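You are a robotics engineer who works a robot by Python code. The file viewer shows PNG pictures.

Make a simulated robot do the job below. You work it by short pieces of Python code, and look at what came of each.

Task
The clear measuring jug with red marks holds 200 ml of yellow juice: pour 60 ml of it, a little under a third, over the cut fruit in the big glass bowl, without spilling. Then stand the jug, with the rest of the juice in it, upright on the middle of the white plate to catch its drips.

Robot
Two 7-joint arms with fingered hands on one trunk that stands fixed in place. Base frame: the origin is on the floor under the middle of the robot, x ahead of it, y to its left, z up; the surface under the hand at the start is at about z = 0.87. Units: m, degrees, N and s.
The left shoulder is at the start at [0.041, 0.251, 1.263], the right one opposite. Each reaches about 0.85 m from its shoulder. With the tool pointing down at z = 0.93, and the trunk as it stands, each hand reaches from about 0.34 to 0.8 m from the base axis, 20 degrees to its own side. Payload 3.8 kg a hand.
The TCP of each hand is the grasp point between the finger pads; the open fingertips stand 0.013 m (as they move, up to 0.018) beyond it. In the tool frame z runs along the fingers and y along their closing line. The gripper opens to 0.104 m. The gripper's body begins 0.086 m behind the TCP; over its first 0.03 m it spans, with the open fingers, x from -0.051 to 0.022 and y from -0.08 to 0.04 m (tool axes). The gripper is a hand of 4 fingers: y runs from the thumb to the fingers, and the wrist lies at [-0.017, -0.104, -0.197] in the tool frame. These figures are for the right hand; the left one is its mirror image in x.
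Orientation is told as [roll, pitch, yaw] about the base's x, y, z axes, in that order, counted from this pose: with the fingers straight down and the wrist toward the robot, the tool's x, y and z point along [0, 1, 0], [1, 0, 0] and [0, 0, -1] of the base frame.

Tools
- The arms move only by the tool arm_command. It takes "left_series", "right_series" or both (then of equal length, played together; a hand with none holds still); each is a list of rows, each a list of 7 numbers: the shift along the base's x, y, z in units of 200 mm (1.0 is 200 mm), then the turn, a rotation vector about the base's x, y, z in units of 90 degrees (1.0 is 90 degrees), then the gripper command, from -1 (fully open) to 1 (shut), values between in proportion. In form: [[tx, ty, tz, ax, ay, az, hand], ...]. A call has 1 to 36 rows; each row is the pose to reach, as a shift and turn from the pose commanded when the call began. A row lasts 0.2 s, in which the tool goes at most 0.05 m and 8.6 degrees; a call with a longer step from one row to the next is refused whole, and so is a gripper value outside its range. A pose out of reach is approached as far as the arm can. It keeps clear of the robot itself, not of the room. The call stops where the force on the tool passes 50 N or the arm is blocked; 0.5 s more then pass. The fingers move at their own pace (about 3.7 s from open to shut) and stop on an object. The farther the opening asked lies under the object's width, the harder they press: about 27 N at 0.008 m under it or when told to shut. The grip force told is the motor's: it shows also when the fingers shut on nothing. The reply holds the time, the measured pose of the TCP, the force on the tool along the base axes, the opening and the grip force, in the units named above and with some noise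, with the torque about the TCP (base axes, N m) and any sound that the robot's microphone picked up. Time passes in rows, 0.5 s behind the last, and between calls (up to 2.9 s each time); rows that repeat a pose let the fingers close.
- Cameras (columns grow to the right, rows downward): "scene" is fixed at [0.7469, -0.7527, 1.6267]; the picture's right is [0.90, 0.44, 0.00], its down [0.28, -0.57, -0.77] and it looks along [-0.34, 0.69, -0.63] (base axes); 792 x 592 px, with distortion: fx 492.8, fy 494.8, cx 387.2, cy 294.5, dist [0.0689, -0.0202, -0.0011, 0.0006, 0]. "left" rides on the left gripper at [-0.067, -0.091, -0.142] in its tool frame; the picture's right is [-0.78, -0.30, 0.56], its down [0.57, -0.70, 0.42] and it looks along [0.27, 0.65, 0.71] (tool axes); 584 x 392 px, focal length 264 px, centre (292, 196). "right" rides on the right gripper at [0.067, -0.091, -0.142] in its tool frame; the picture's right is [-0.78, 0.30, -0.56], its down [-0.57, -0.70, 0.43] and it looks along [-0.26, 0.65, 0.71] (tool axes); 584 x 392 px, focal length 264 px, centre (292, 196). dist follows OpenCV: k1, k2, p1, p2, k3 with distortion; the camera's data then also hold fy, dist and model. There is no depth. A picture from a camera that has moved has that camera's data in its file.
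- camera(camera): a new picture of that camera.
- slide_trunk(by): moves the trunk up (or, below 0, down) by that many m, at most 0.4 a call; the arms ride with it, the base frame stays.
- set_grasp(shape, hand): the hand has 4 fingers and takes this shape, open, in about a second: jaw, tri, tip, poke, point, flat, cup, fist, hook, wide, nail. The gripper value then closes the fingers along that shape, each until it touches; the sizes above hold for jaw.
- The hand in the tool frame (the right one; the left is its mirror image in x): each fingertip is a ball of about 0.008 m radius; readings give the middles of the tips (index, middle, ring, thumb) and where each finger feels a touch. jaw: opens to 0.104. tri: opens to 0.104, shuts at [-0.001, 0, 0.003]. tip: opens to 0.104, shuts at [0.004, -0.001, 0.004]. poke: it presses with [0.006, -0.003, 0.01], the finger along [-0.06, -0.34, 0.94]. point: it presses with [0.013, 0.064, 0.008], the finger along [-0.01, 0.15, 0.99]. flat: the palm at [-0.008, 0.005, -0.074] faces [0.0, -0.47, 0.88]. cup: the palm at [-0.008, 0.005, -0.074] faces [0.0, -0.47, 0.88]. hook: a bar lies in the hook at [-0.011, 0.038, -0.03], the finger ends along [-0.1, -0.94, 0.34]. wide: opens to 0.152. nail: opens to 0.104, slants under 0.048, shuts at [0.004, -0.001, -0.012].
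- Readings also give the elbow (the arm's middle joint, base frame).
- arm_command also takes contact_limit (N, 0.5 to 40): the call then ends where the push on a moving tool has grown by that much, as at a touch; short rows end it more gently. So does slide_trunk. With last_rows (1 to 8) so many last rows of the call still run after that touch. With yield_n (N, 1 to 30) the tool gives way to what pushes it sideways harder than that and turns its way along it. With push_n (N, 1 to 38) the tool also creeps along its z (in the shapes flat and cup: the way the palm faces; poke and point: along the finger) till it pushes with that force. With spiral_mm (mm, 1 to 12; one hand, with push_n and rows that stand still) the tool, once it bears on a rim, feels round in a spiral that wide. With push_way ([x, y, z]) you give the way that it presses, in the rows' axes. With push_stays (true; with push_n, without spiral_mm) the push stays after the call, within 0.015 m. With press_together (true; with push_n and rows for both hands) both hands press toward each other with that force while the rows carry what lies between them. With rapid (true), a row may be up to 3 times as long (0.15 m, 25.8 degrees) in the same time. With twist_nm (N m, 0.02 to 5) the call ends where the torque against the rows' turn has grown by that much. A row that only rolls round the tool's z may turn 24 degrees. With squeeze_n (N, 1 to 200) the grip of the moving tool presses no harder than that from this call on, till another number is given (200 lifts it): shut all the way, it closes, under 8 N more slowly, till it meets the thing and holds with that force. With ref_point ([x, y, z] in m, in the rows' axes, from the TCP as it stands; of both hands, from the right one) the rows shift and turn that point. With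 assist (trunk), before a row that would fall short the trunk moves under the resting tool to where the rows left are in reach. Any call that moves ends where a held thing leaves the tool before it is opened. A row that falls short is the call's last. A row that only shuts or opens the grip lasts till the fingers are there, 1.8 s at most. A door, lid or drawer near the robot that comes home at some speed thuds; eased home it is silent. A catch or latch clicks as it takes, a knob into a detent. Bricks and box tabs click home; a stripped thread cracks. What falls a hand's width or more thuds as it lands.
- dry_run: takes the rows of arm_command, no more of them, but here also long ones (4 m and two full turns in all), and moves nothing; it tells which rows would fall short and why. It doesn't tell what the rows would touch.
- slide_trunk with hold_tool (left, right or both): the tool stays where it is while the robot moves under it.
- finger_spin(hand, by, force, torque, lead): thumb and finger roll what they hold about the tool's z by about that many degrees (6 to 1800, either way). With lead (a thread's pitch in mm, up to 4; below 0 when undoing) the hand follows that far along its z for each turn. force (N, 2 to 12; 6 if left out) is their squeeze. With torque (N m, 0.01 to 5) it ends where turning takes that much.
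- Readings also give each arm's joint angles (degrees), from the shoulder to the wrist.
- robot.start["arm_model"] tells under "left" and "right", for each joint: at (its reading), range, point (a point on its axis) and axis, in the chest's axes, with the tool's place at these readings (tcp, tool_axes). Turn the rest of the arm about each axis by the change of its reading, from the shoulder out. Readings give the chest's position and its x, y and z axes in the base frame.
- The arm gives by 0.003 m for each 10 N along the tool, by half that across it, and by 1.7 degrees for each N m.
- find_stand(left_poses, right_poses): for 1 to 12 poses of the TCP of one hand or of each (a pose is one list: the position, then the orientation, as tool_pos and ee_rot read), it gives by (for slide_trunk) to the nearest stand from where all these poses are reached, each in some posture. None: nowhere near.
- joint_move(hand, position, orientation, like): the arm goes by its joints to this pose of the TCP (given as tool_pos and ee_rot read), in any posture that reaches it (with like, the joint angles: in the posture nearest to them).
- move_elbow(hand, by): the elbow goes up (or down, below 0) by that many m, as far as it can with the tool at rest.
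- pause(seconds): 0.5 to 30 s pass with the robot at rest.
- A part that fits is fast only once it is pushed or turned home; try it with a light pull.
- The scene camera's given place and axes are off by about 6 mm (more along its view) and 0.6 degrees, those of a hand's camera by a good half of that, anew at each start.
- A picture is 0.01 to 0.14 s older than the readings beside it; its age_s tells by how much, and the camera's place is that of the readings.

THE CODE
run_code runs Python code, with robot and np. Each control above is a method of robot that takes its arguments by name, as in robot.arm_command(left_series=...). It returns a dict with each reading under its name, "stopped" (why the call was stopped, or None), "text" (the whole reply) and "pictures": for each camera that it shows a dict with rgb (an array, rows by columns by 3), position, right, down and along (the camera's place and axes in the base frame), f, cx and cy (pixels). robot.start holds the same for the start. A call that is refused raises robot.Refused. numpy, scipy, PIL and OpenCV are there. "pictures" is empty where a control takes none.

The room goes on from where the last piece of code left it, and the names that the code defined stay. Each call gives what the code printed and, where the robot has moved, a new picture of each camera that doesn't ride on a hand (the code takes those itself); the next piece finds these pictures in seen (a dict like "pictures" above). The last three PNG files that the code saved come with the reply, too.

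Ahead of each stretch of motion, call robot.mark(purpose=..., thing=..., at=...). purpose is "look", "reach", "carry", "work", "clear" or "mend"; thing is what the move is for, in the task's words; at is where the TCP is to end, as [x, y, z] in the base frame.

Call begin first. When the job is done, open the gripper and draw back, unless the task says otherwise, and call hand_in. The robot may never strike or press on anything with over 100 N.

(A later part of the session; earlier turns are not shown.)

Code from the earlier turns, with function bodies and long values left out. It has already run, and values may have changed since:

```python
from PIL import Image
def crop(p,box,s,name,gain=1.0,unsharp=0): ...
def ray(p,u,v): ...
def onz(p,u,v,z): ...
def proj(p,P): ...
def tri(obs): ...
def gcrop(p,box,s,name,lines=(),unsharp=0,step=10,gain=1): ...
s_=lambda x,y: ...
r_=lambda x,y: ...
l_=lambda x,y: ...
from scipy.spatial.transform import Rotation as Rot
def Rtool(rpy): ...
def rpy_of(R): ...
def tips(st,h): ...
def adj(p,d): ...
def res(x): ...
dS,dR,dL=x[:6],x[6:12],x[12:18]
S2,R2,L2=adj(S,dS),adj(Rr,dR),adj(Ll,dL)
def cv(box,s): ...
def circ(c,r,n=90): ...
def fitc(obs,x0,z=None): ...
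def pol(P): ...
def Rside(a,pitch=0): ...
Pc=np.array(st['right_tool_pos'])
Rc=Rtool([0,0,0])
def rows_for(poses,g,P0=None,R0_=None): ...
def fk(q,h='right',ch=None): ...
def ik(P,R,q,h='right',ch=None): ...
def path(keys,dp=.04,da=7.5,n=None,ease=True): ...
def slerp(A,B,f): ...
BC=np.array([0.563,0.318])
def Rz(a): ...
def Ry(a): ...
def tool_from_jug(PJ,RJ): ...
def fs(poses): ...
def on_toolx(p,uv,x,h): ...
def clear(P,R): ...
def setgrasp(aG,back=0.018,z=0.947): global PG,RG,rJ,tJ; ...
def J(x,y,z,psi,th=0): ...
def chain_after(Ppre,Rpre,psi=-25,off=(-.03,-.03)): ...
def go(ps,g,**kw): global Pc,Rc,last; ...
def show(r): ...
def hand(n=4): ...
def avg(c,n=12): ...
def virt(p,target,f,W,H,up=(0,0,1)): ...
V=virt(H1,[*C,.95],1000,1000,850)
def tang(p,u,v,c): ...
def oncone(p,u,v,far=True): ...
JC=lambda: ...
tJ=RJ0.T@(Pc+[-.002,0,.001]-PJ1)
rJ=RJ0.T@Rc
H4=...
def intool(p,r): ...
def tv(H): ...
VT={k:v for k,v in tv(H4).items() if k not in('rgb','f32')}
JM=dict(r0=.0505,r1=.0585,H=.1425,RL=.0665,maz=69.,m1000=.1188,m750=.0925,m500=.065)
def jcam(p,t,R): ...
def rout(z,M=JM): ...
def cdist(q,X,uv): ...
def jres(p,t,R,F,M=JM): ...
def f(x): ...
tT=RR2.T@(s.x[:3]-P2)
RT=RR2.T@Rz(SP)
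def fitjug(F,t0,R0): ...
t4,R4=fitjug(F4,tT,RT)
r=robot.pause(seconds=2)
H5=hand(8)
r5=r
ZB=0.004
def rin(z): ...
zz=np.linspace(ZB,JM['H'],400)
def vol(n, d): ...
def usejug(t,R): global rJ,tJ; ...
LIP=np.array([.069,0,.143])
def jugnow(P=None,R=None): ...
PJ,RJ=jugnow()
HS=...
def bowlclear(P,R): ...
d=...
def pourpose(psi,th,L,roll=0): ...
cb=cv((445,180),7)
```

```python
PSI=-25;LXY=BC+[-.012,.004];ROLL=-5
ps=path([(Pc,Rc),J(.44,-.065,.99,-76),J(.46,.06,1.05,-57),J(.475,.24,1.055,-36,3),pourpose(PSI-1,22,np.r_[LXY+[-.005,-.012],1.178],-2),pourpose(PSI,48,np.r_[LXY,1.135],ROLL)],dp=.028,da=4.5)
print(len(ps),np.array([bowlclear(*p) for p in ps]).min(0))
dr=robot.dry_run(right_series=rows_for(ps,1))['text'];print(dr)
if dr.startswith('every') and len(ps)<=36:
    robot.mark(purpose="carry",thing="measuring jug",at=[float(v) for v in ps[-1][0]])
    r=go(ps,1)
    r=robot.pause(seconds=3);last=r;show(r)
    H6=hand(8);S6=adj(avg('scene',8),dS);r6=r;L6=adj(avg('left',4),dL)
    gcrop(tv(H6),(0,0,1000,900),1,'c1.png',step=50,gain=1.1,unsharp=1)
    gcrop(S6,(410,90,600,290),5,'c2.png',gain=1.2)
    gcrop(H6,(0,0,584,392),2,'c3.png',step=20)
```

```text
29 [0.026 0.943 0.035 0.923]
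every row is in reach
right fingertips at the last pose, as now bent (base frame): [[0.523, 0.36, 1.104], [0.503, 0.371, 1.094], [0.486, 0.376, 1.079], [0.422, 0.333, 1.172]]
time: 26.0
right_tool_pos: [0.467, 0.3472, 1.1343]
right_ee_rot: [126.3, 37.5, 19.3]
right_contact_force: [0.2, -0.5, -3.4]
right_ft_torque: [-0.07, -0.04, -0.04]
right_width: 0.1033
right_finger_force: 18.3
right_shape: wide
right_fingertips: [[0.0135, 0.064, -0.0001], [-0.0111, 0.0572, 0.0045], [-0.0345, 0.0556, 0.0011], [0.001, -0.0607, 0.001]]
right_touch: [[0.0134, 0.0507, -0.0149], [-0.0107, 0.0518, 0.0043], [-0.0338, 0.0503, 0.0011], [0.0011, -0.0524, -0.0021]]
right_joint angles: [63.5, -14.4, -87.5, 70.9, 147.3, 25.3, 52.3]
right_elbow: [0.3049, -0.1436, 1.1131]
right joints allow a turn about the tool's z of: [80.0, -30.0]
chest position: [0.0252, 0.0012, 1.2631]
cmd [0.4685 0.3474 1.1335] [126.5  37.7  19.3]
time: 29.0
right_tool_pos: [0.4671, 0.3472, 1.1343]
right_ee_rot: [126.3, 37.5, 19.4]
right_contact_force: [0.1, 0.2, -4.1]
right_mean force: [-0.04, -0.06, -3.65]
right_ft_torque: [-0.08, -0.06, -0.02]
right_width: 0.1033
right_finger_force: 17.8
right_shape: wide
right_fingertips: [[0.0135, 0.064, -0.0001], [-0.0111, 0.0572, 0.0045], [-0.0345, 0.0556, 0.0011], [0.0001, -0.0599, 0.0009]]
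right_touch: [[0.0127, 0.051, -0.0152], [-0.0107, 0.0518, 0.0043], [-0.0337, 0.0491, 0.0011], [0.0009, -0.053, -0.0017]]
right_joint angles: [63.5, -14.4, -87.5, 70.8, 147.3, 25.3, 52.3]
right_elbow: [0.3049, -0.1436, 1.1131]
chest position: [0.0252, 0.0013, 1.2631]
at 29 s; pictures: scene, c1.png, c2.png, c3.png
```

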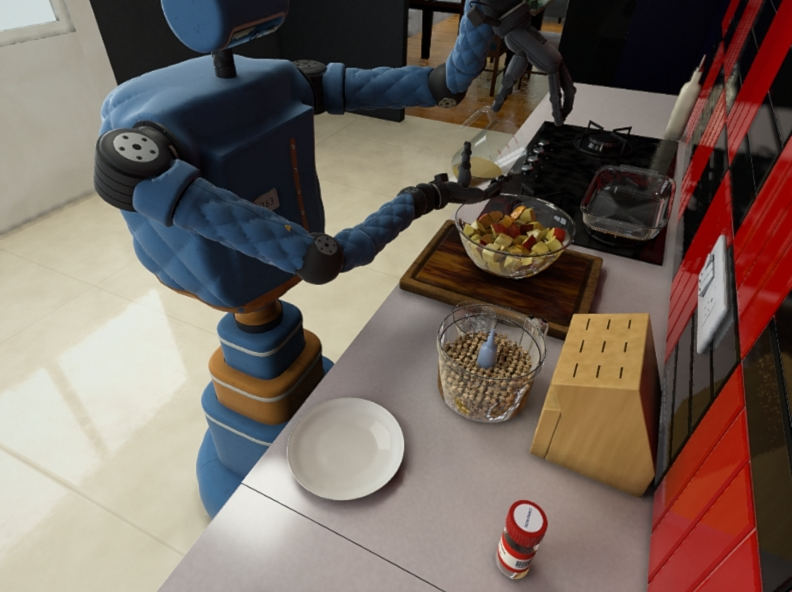

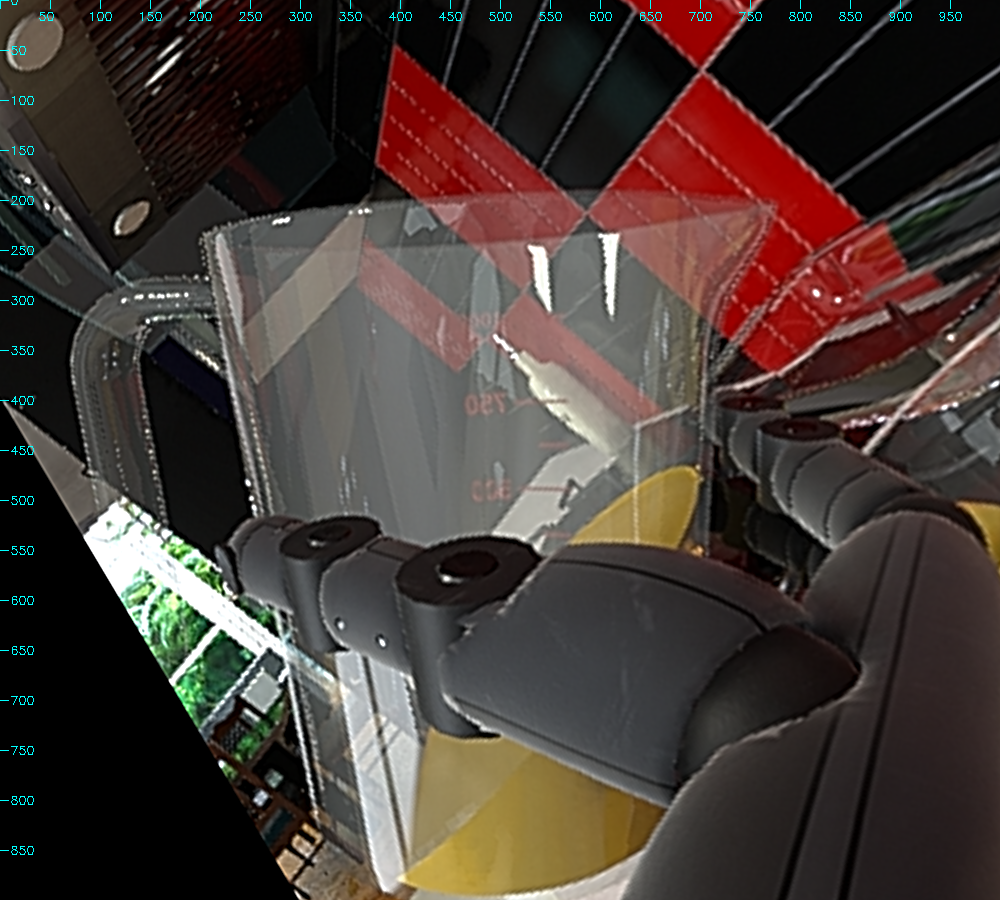

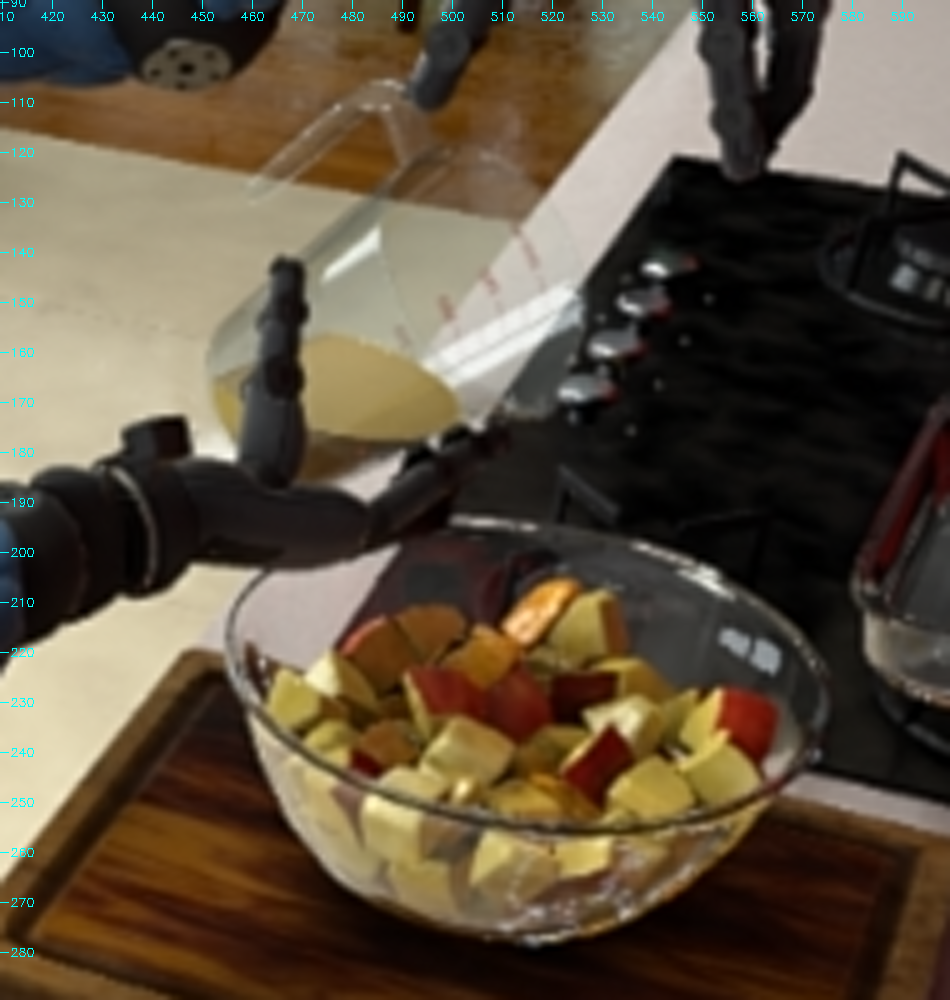

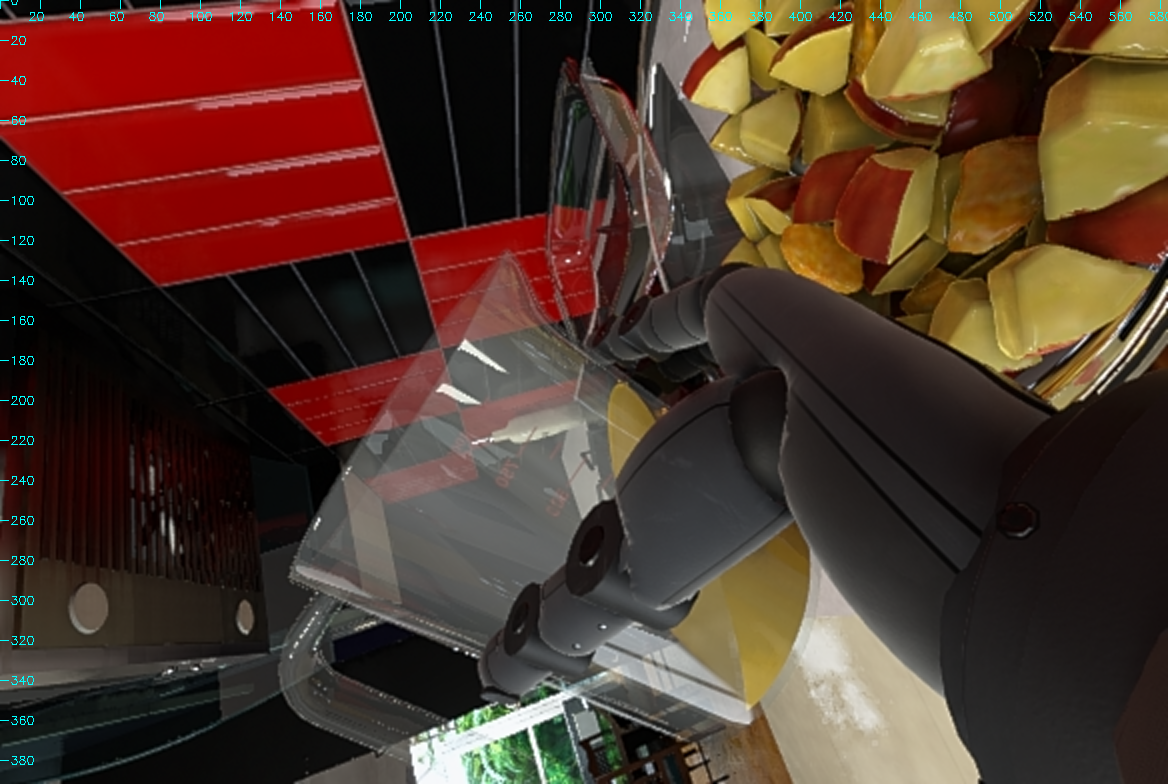

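```python
F6=dict(sil=[(203,236),(232,400),(249,490),(287,690),(302,770),(709,400),(700,500)],rim=[(500,193),(640,191),(300,211),(420,247),(300,248),(600,234)],lip=(775,205),base=[(315,825),(450,900),(620,882)],m750=(567,401),m500=(567,488))
t6,R6=fitjug(F6,tT,RT)
def hit(q,uv,which):
    r=ray(q,*uv);t=np.linspace(.05,.35,6000);X=q['position']+t[:,None]*r
    ins=(np.linalg.norm(X[:,:2],axis=1)<rin(X[:,2]))&(X[:,2]>ZB)
    return X[ins][-1 if which=='far' else 0]
def juice(r,t,R,far,near):
    n=R.T@Rtool(r['right_ee_rot']).T@np.array([0,0,1.]);q=jcam(VT,t,R)
    print('tilt',np.degrees(np.arccos(n[2])).round(2),'az',np.degrees(np.arctan2(-n[1],-n[0])).round(1))
    X=np.array([hit(q,uv,'far') for uv in far]+[hit(q,uv,'near') for uv in near])
    print('per point',[round(vol(n,n@x)) for x in X])
    c=X.mean(0);m=np.linalg.svd(X-c)[2][2];m*=np.sign(m@n)
    print('free plane: tilt',np.degrees(np.arccos(m[2])).round(2),'az',np.degrees(np.arctan2(-m[1],-m[0])).round(1),'vol',vol(m,m@c).round(1));return n
def jlines(t,R,n=None,V_=None):
    L=[(t+circ([0,0,JM['H']],JM['r1'])@R.T,(0,255,255)),(t+circ([0,0,0],JM['r0'])@R.T,(0,255,255))]
    if n is not None:
      for v_,col in zip(V_,[(0,255,0),(0,0,255)]):
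        from scipy.optimize import brentq
        d=brentq(lambda d:vol(n,d)-v_,-.1,.15);a=np.linspace(0,2*np.pi,120);s_=n[0]*np.cos(a)+n[1]*np.sin(a)
        z=(d-s_*rin(0))/(n[2]+s_*.0615);X=np.c_[rin(z)*np.cos(a),rin(z)*np.sin(a),z][(z>ZB)&(z<.143)]
        L.append((t+X@R.T,col))
    return L
n=juice(r6,t6,R6,[(577,540),(615,503),(655,474),(421,745),(413,820)],[(440,842),(480,803),(525,762)])
juice(r5,t4,R4,[(305,680)],[(330,748),(400,786),(480,798),(580,784)])
gcrop(tv(H6),(250,400,750,900),2,'c1.png',jlines(t6,R6,n,[200,140]),step=50,gain=1.1)
usejug(t6,R6);PJ,RJ=jugnow();print(PJ+RJ@LIP)
gcrop(H6,(0,0,584,392),2,'c2.png',[(circ([*BC,1.0145],.139,300)[(circ([*BC,1.0145],.139,300)-H6['position'])@H6['along']>.01],(0,255,0))],step=20)
```

```text
base [-0.0802 -0.0024  0.0119] mid [-0.0057 -0.0019  0.0209] axis [0.993 0.007 0.12 ] turn [-3.1 -6.8  0.2] rms 1.9
tilt 46.6 az 8.4
per point [186, 194, 198, 211, 196, 203, 204, 195]
free plane: tilt 45.98 az 8.2 vol 197.6
tilt 5.36 az 124.5
per point [163, 208, 201, 201, 205]
free plane: tilt 3.98 az -137.7 vol 158.1
[0.55081469 0.3228499  1.13721091]
at 29 s; pictures: c1.png, c2.png
```

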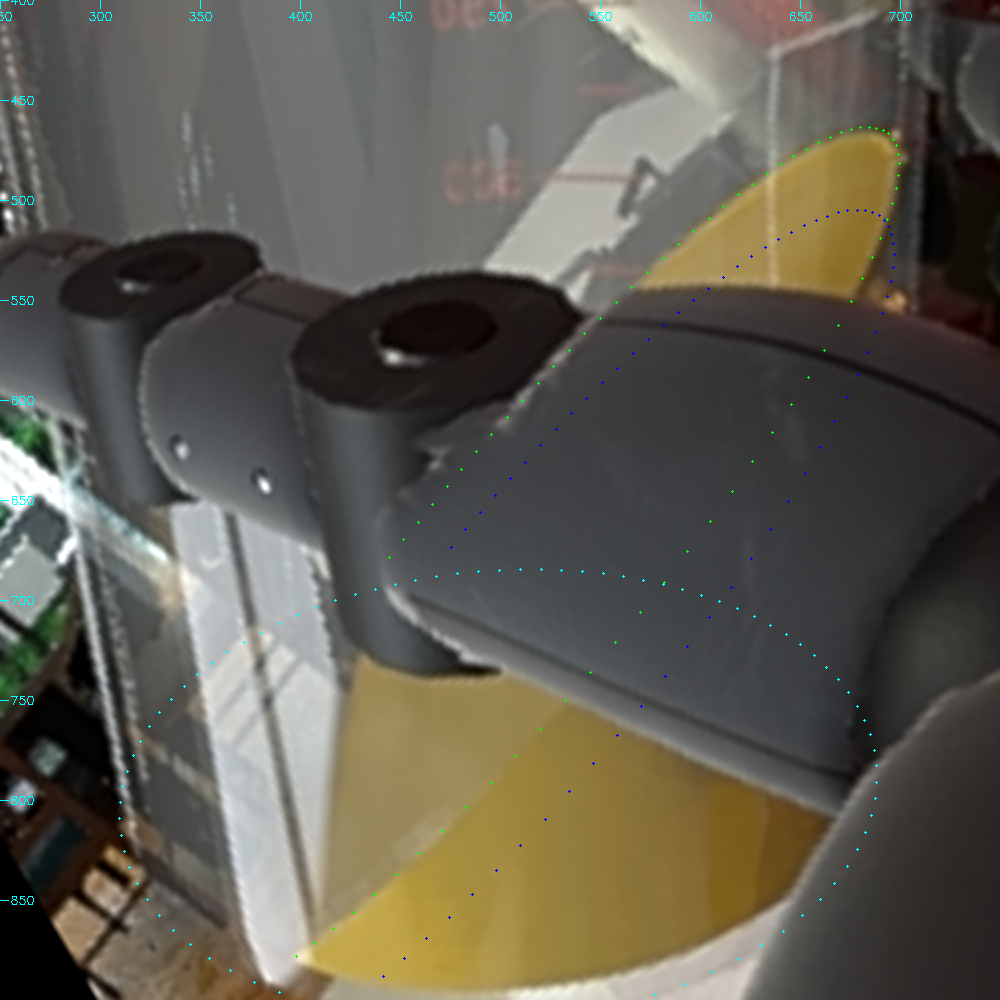

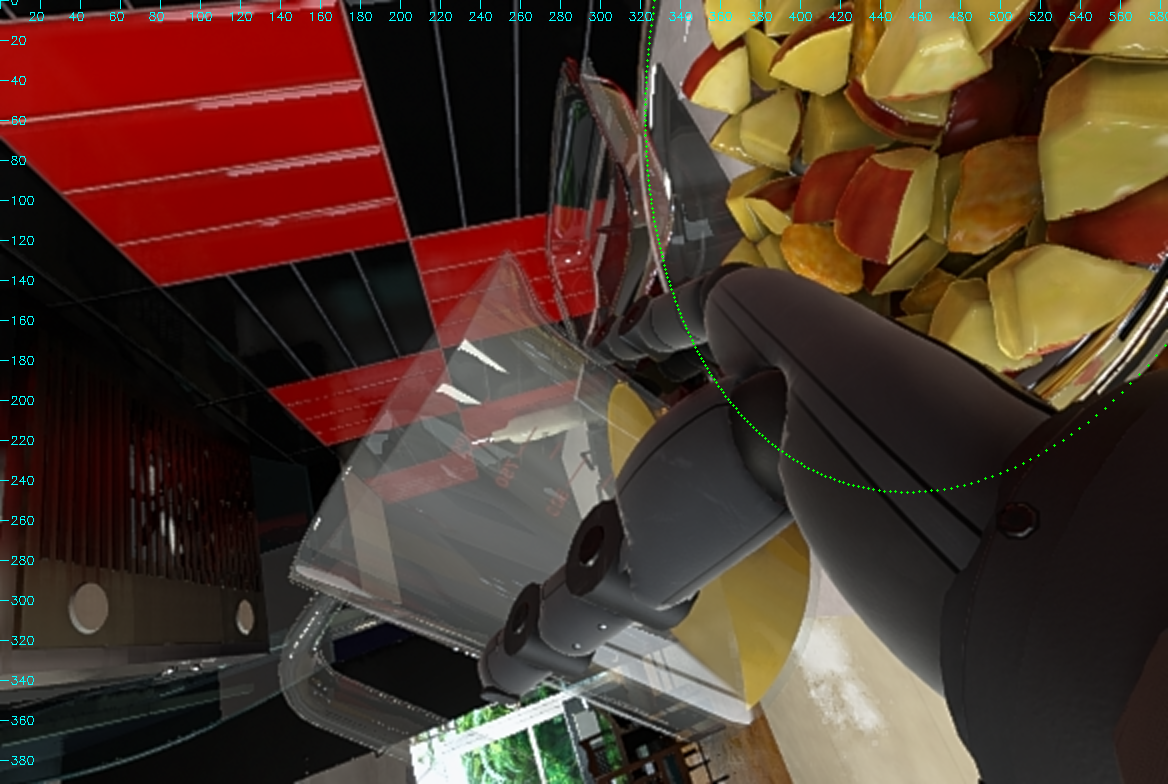

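```python
ROLL=-3
def lipz(th):
    for z in np.arange(1.06,1.2,.001):
        b=bowlclear(*pourpose(PSI,th,np.r_[LXY,z],ROLL))
        if b[0]>=.010 and b[1]>1.015:return z
def PP(th): return pourpose(PSI,th,np.r_[LXY,lipz(th)],ROLL)
def blend(goal,n):
    return [(Pc+(goal[0]-Pc)*f,slerp(Rc,goal[1],f)) for f in (1-np.cos(np.linspace(0,np.pi,n+1)[1:]))/2]
def look(t,R,Vs=(200,140)):
    H=hand(8);Sx=adj(avg('scene',6),dS)
    n=R.T@Rtool(last['right_ee_rot']).T@np.array([0,0,1.]);print('tilt',np.degrees(np.arccos(n[2])).round(2))
    gcrop(tv(H),(0,0,1000,900),1,'c1.png',step=50,gain=1.1,unsharp=.6)
    gcrop(tv(H),(350,170,850,900),2,'c2.png',jlines(t,R,n,Vs),step=50,gain=1.1)
    gcrop(Sx,(410,90,600,290),5,'c3.png',gain=1.2);return H
ps=blend(PP(63.5),14);print(lipz(63.5),np.array([bowlclear(*p) for p in ps]).min(0))
dr=robot.dry_run(right_series=rows_for(ps+[PP(75)],1))['text'];print(dr)
if dr.startswith('every'):
    robot.mark(purpose="work",thing="pour juice from the measuring jug over the cut fruit",at=[float(v) for v in ps[-1][0]])
    r=go(ps,1)
    r=robot.pause(seconds=2);last=r;show(r);r7=r
    H7=look(t6,R6)
```

```text
1.1009999999999955 [0.01  1.025 0.036 1.053]
every row is in reach
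right fingertips at the last pose, as now bent (base frame): [[0.513, 0.365, 1.071], [0.491, 0.377, 1.074], [0.47, 0.386, 1.068], [0.448, 0.319, 1.166]]
time: 32.3
right_tool_pos: [0.468, 0.3459, 1.1233]
right_ee_rot: [145.6, 46.7, 32.1]
right_contact_force: [-0.1, -0.6, -3.0]
right_ft_torque: [-0.07, -0.08, -0.01]
right_width: 0.1033
right_finger_force: 17.4
right_shape: wide
right_fingertips: [[0.0135, 0.064, -0.0001], [-0.0111, 0.0572, 0.0045], [-0.0345, 0.0556, 0.0011], [0.0001, -0.0599, 0.0009]]
right_touch: [[0.0132, 0.051, -0.0148], [-0.0115, 0.0517, 0.0037], [-0.0346, 0.0501, 0.0021], [0.0005, -0.0527, -0.0019]]
right_joint angles: [60.3, -15.6, -86.8, 69.7, 143.7, 25.5, 69.3]
right_elbow: [0.2978, -0.1383, 1.1006]
right joints allow a turn about the tool's z of: [80.0, -30.0]
chest position: [0.0256, 0.0016, 1.2625]
cmd [0.4708 0.3453 1.1213] [145.8  46.7  32.4]
time: 34.3
right_tool_pos: [0.468, 0.3459, 1.1233]
right_ee_rot: [145.6, 46.7, 32.1]
right_contact_force: [0.1, -1.1, -3.0]
right_mean force: [-0.09, -0.01, -3.47]
right_ft_torque: [-0.12, -0.03, -0.04]
right_width: 0.1033
right_finger_force: 17.9
right_shape: wide
right_fingertips: [[0.0135, 0.064, -0.0001], [-0.0111, 0.0572, 0.0045], [-0.0345, 0.0556, 0.0011], [0.0001, -0.0599, 0.0009]]
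right_touch: [[0.0128, 0.0512, -0.0145], [-0.0113, 0.0517, 0.0041], [-0.0337, 0.0496, 0.0017], [0.0009, -0.0527, -0.0018]]
right_joint angles: [60.3, -15.6, -86.8, 69.7, 143.7, 25.5, 69.3]
right_elbow: [0.2978, -0.1383, 1.1006]
chest position: [0.0256, 0.0016, 1.2625]
tilt 63.4
at 34 s; pictures: scene, c1.png, c2.png, c3.png
```

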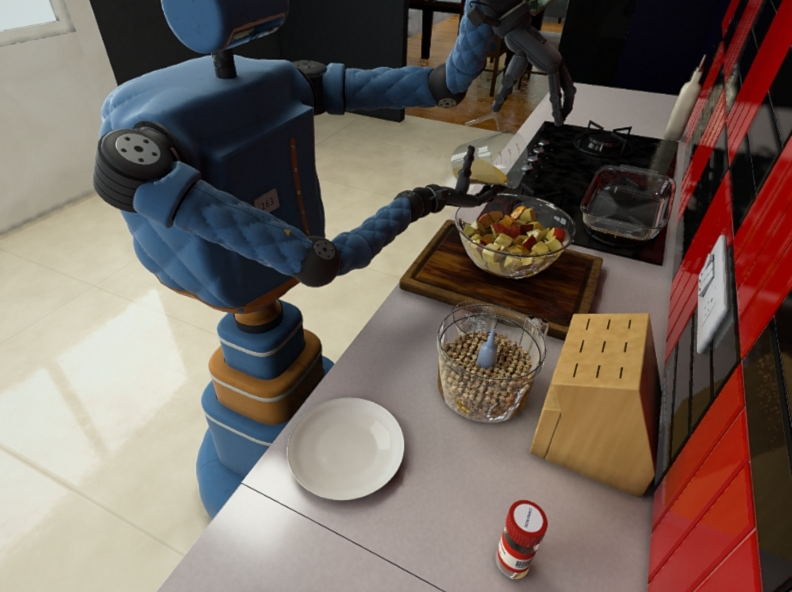

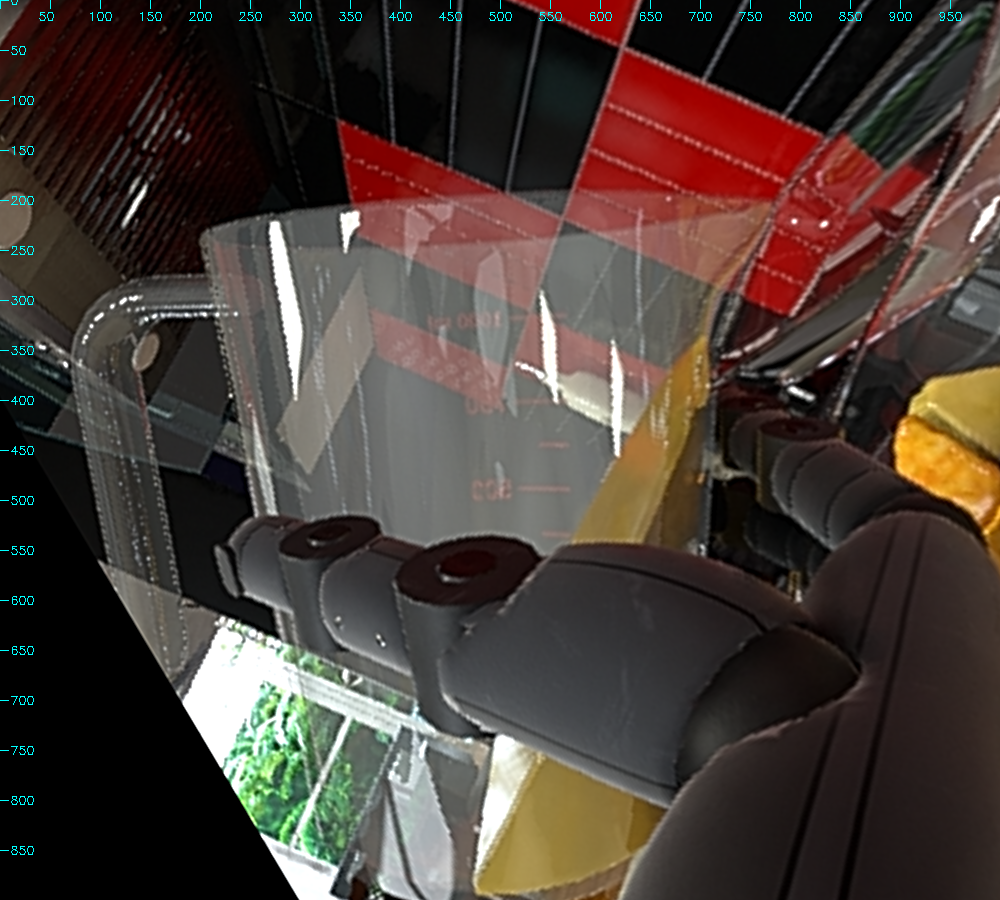

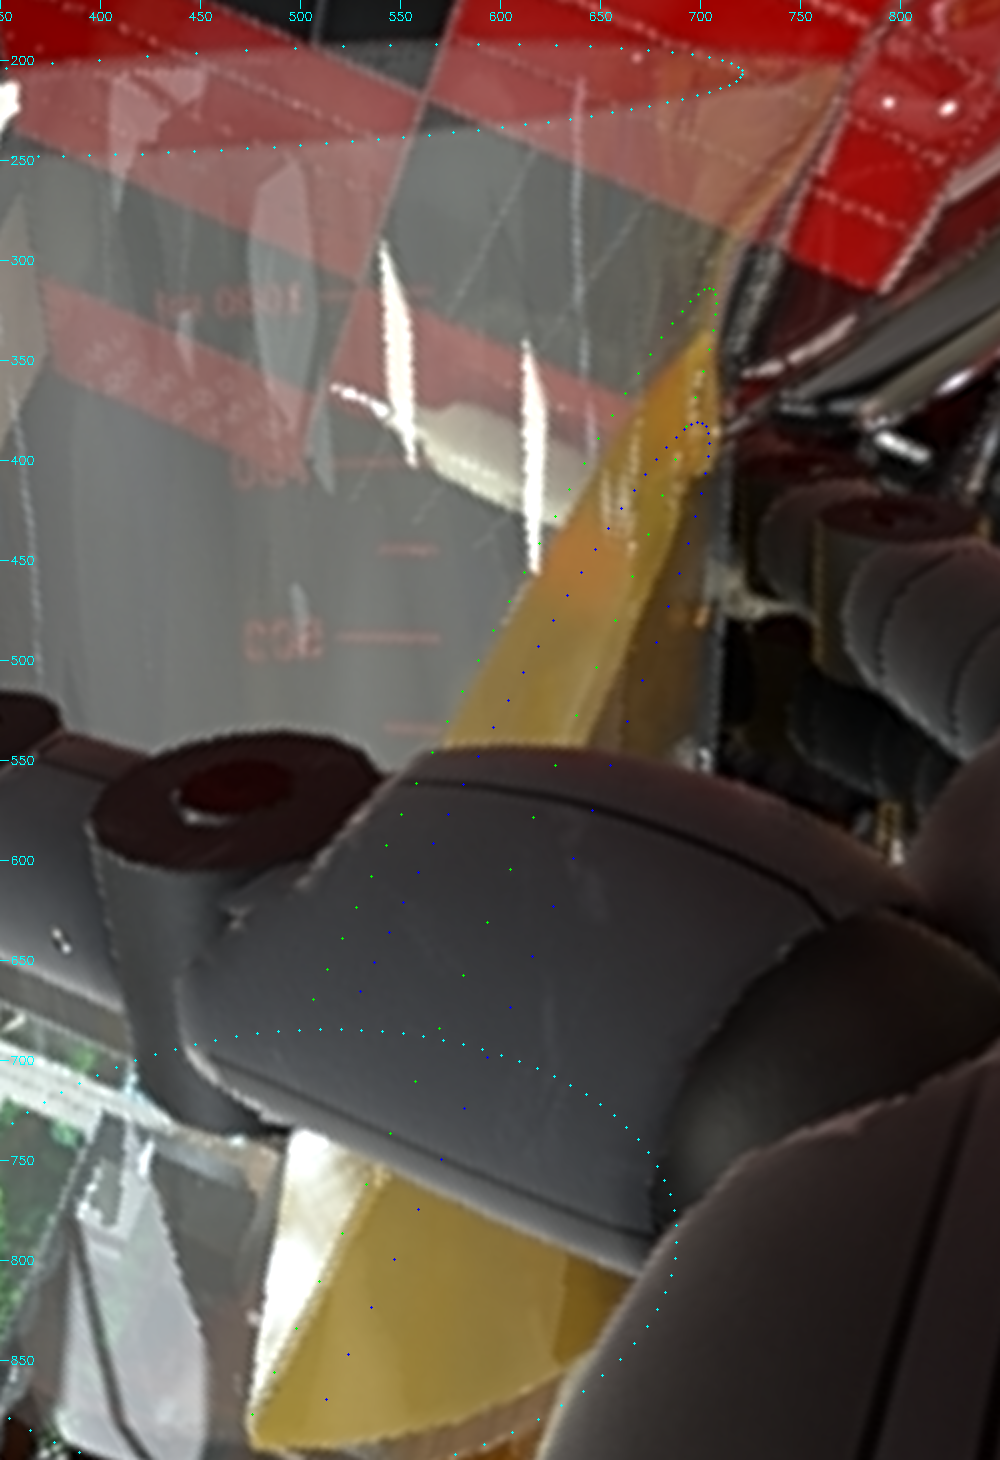

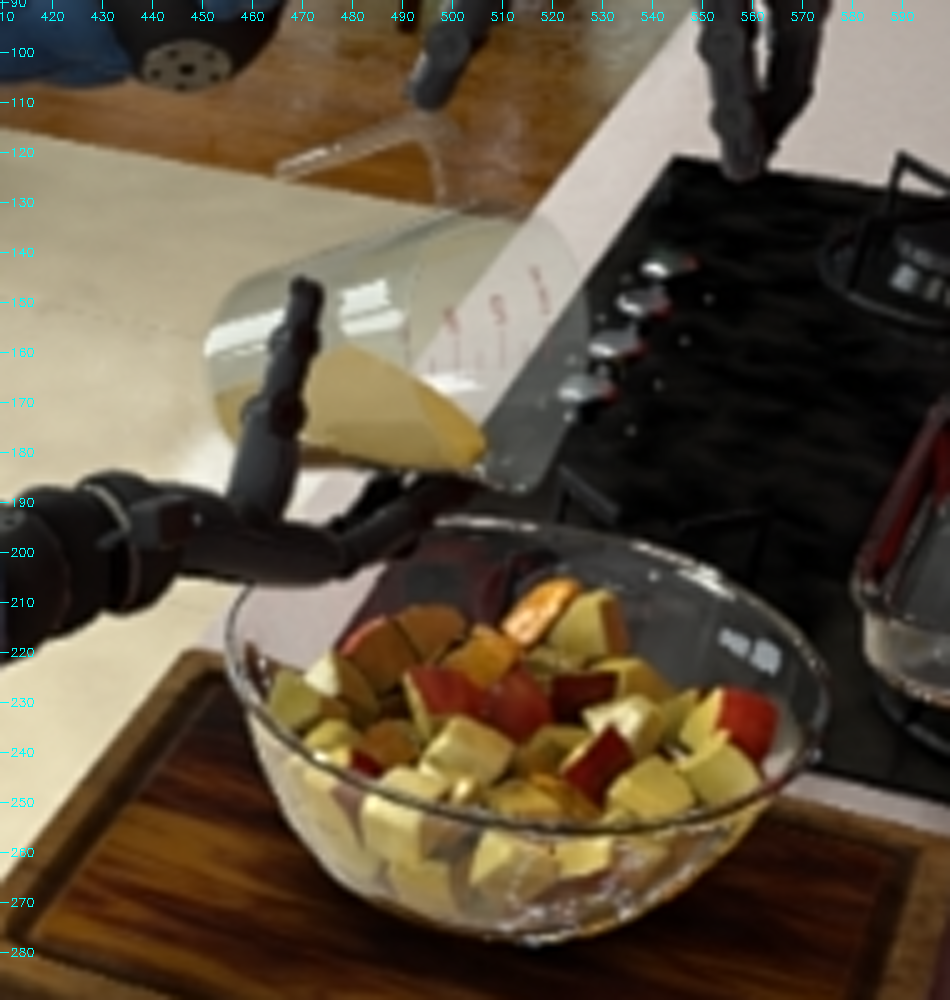

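```python
c2=cv((350,170),2)
juice(r7,t6,R6,c2([(447,738),(500,630),(565,525),(640,405),(290,1140),(268,1280)]),c2([(590,735),(645,600),(372,1185),(320,1290),(275,1385)]))
r=go(blend(PP(66.5),6),1)
Ha=hand(1)
r=robot.pause(seconds=2);last=r;show(r);r8=r
H8=look(t6,R6)
gcrop(Ha,(150,0,584,300),2,'c1.png',step=20)
```

```text
tilt 63.4 az 5.6
per point [189, 192, 182, 180, 196, 196, 175, 172, 194, 195, 192]
free plane: tilt 62.22 az 6.1 vol 187.6
time: 36.0
right_tool_pos: [0.4703, 0.3462, 1.1192]
right_ee_rot: [149.4, 48.4, 34.9]
right_contact_force: [0.3, 0.1, -3.7]
right_ft_torque: [-0.07, -0.04, -0.01]
right_width: 0.1033
right_finger_force: 17.9
right_shape: wide
right_fingertips: [[0.0135, 0.064, -0.0001], [-0.0111, 0.0572, 0.0045], [-0.0345, 0.0556, 0.0011], [0.0001, -0.0599, 0.0009]]
right_touch: [[0.0124, 0.0511, -0.0151], [-0.0107, 0.0521, 0.0043], [-0.0343, 0.05, 0.0014], [0.0002, -0.0528, -0.0024]]
right_joint angles: [59.6, -15.7, -86.1, 69.6, 144.9, 25.1, 70.2]
right_elbow: [0.2956, -0.1378, 1.0973]
right joints allow a turn about the tool's z of: [80.0, -20.0]
chest position: [0.0256, 0.0016, 1.2625]
cmd [0.4719 0.3448 1.1196] [149.6  48.2  35.2]
time: 38.0
right_tool_pos: [0.4704, 0.3462, 1.1193]
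right_ee_rot: [149.4, 48.4, 34.9]
right_contact_force: [-0.8, 0.6, -3.3]
right_mean force: [0.03, -0.06, -3.53]
right_ft_torque: [-0.08, -0.06, -0.01]
right_width: 0.1033
right_finger_force: 18.6
right_shape: wide
right_fingertips: [[0.0135, 0.064, -0.0001], [-0.0111, 0.0572, 0.0045], [-0.0345, 0.0556, 0.0011], [0.0001, -0.0599, 0.0009]]
right_touch: [[0.0123, 0.0512, -0.0154], [-0.0099, 0.0524, 0.004], [-0.0338, 0.0505, 0.0015], [0.0015, -0.0535, -0.0014]]
right_joint angles: [59.6, -15.7, -86.1, 69.6, 144.9, 25.1, 70.1]
right_elbow: [0.2956, -0.1378, 1.0973]
chest position: [0.0256, 0.0016, 1.2625]
tilt 66.47
at 38 s; pictures: scene, c2.png, c3.png, c1.png
```

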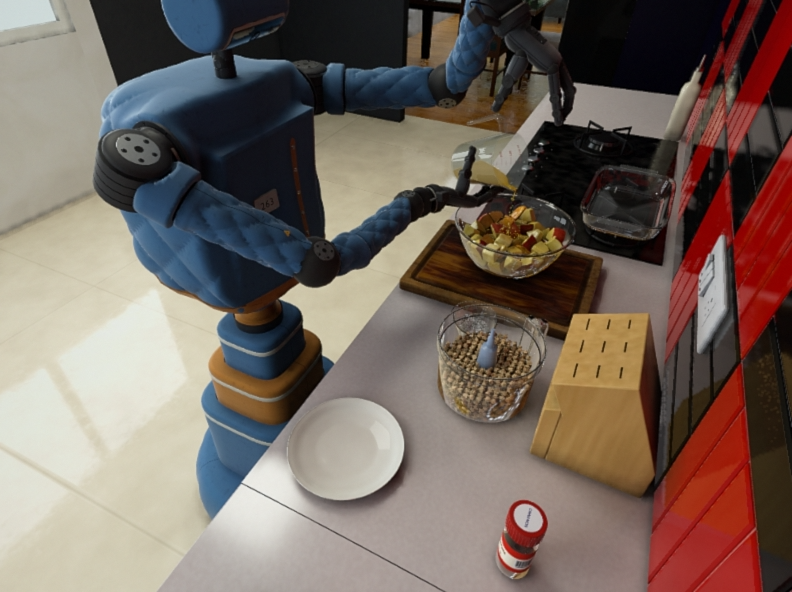

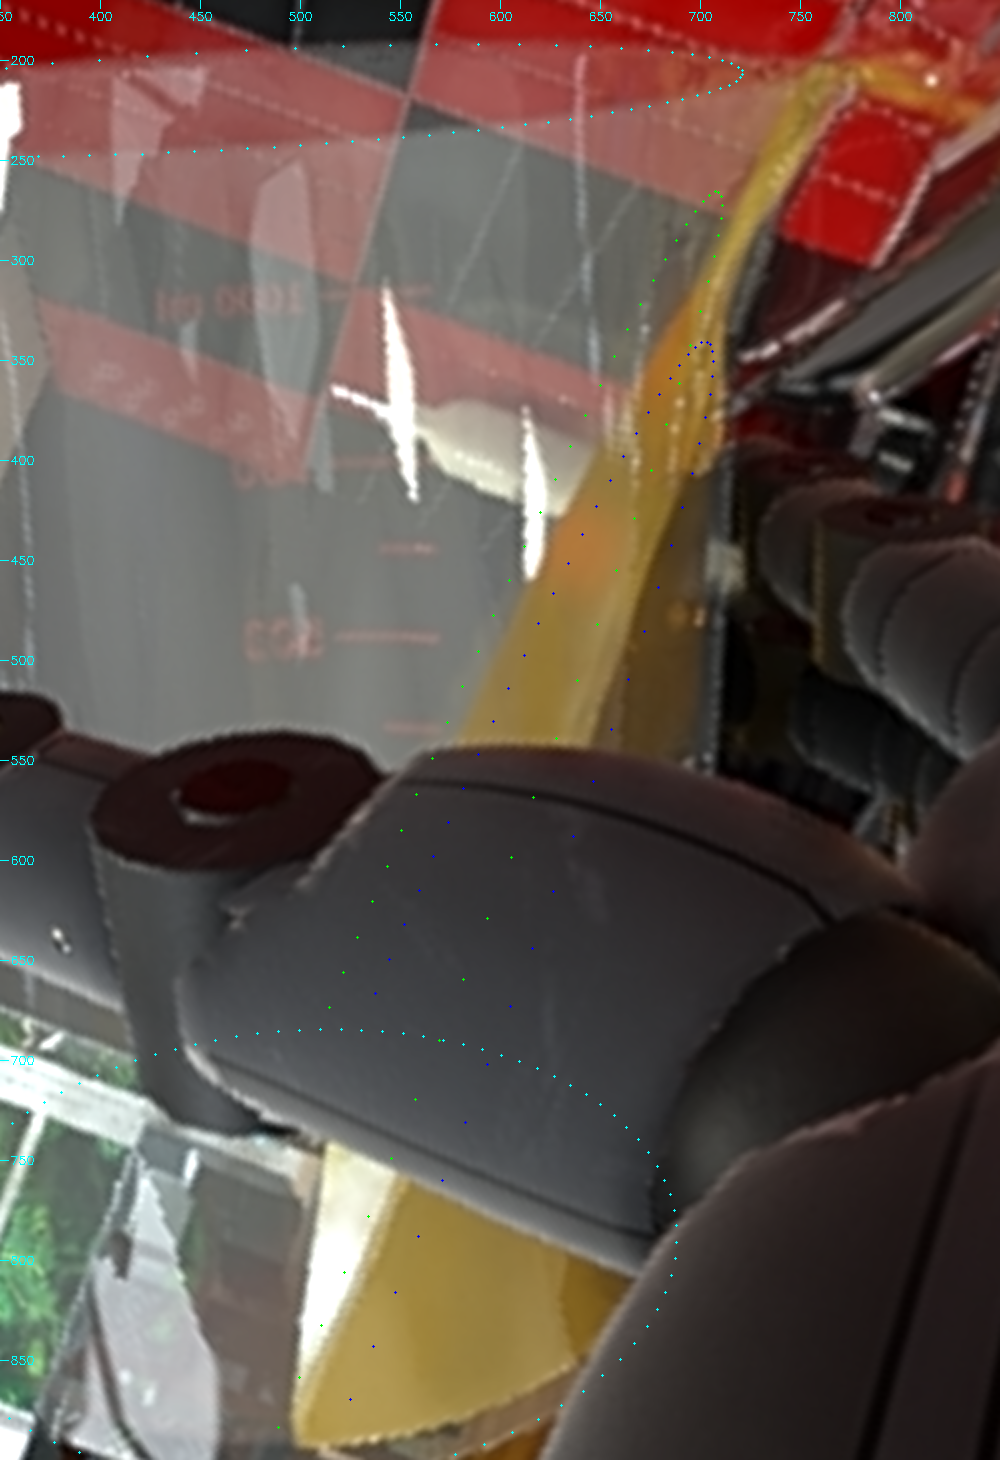

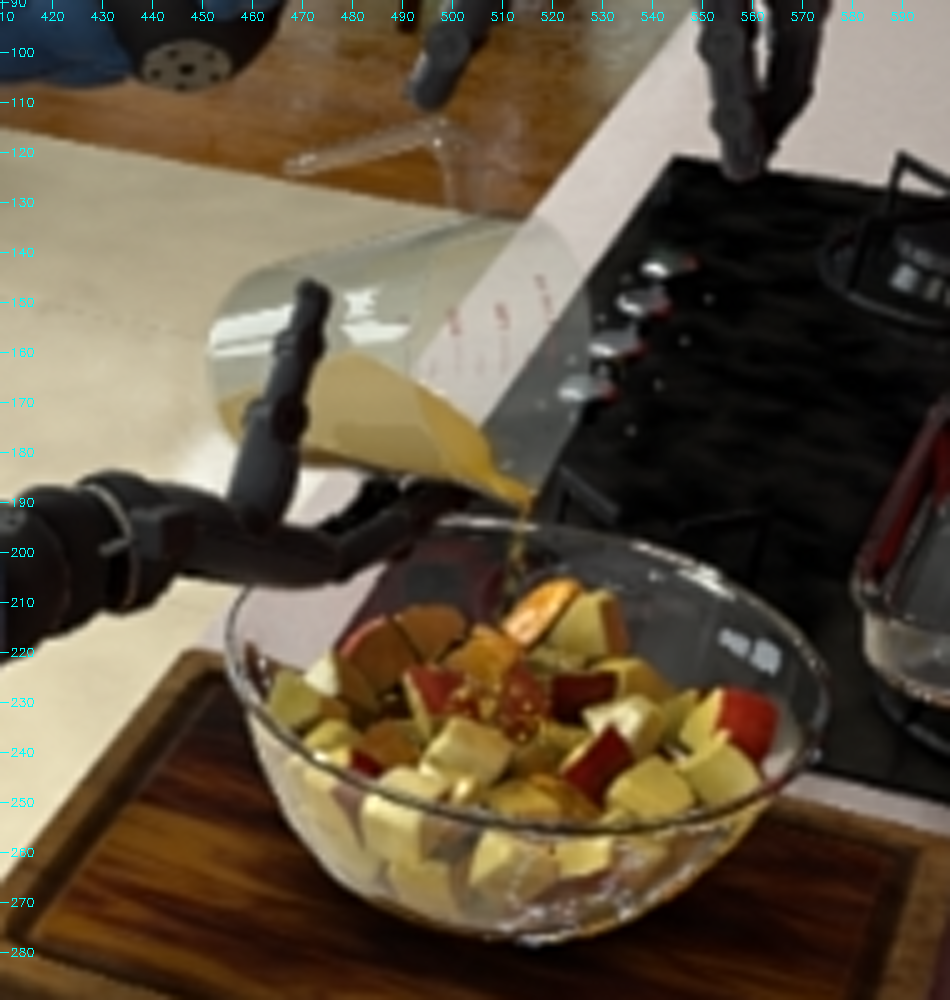

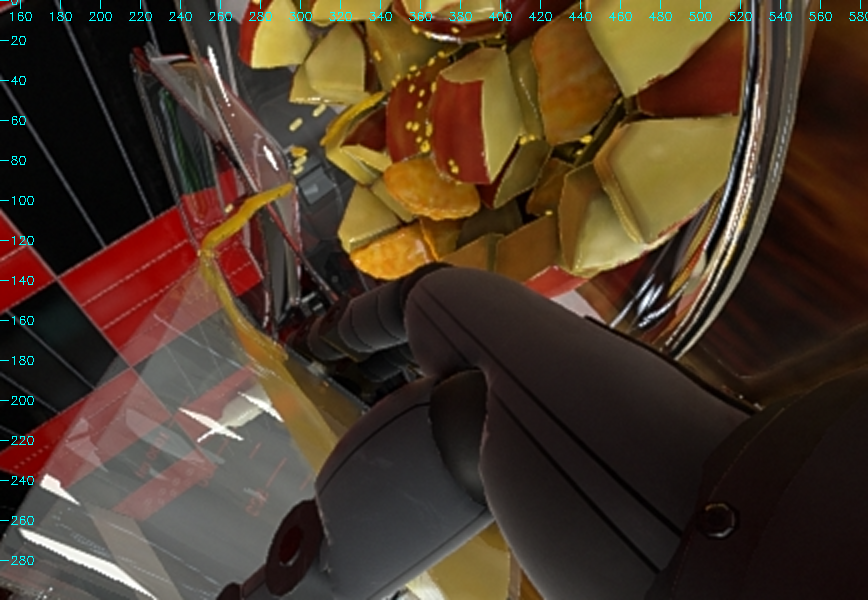

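```python
juice(r8,t6,R6,c2([(462,738),(500,640),(562,515),(600,452),(326,1150),(305,1300)]),c2([(590,735),(640,590),(395,1195),(350,1295),(315,1385)]))
H9=hand(8)
print(np.abs(tv(H9)['f32']-tv(H8)['f32'])[750:880,480:560].mean())
ims=[]
for H in (H6,H7,H8,H9):
    gcrop(tv(H),(390,720,570,900),3,'t.png',step=20);a=np.array(Image.open('t.png'))
    gcrop(tv(H),(560,370,740,550),3,'t.png',step=20,gain=1.3);b=np.array(Image.open('t.png'));ims.append(np.vstack([b,a]))
Image.fromarray(np.hstack(ims[:2])).save('c1.png');Image.fromarray(np.hstack(ims[2:])).save('c2.png')
gcrop(H7,(150,0,584,300),2,'t.png',step=20);a=np.array(Image.open('t.png'));gcrop(H9,(150,0,584,300),2,'t.png',step=20);b=np.array(Image.open('t.png'))
import os;os.remove('t.png');Image.fromarray(np.vstack([a,b])).save('c3.png')
```

```text
tilt 66.47 az 5.7
per point [169, 176, 171, 163, 177, 182, 161, 162, 180, 183, 180]
free plane: tilt 65.41 az 5.9 vol 172.3
13.026898
at 41 s; pictures: c1.png, c2.png, c3.png
```

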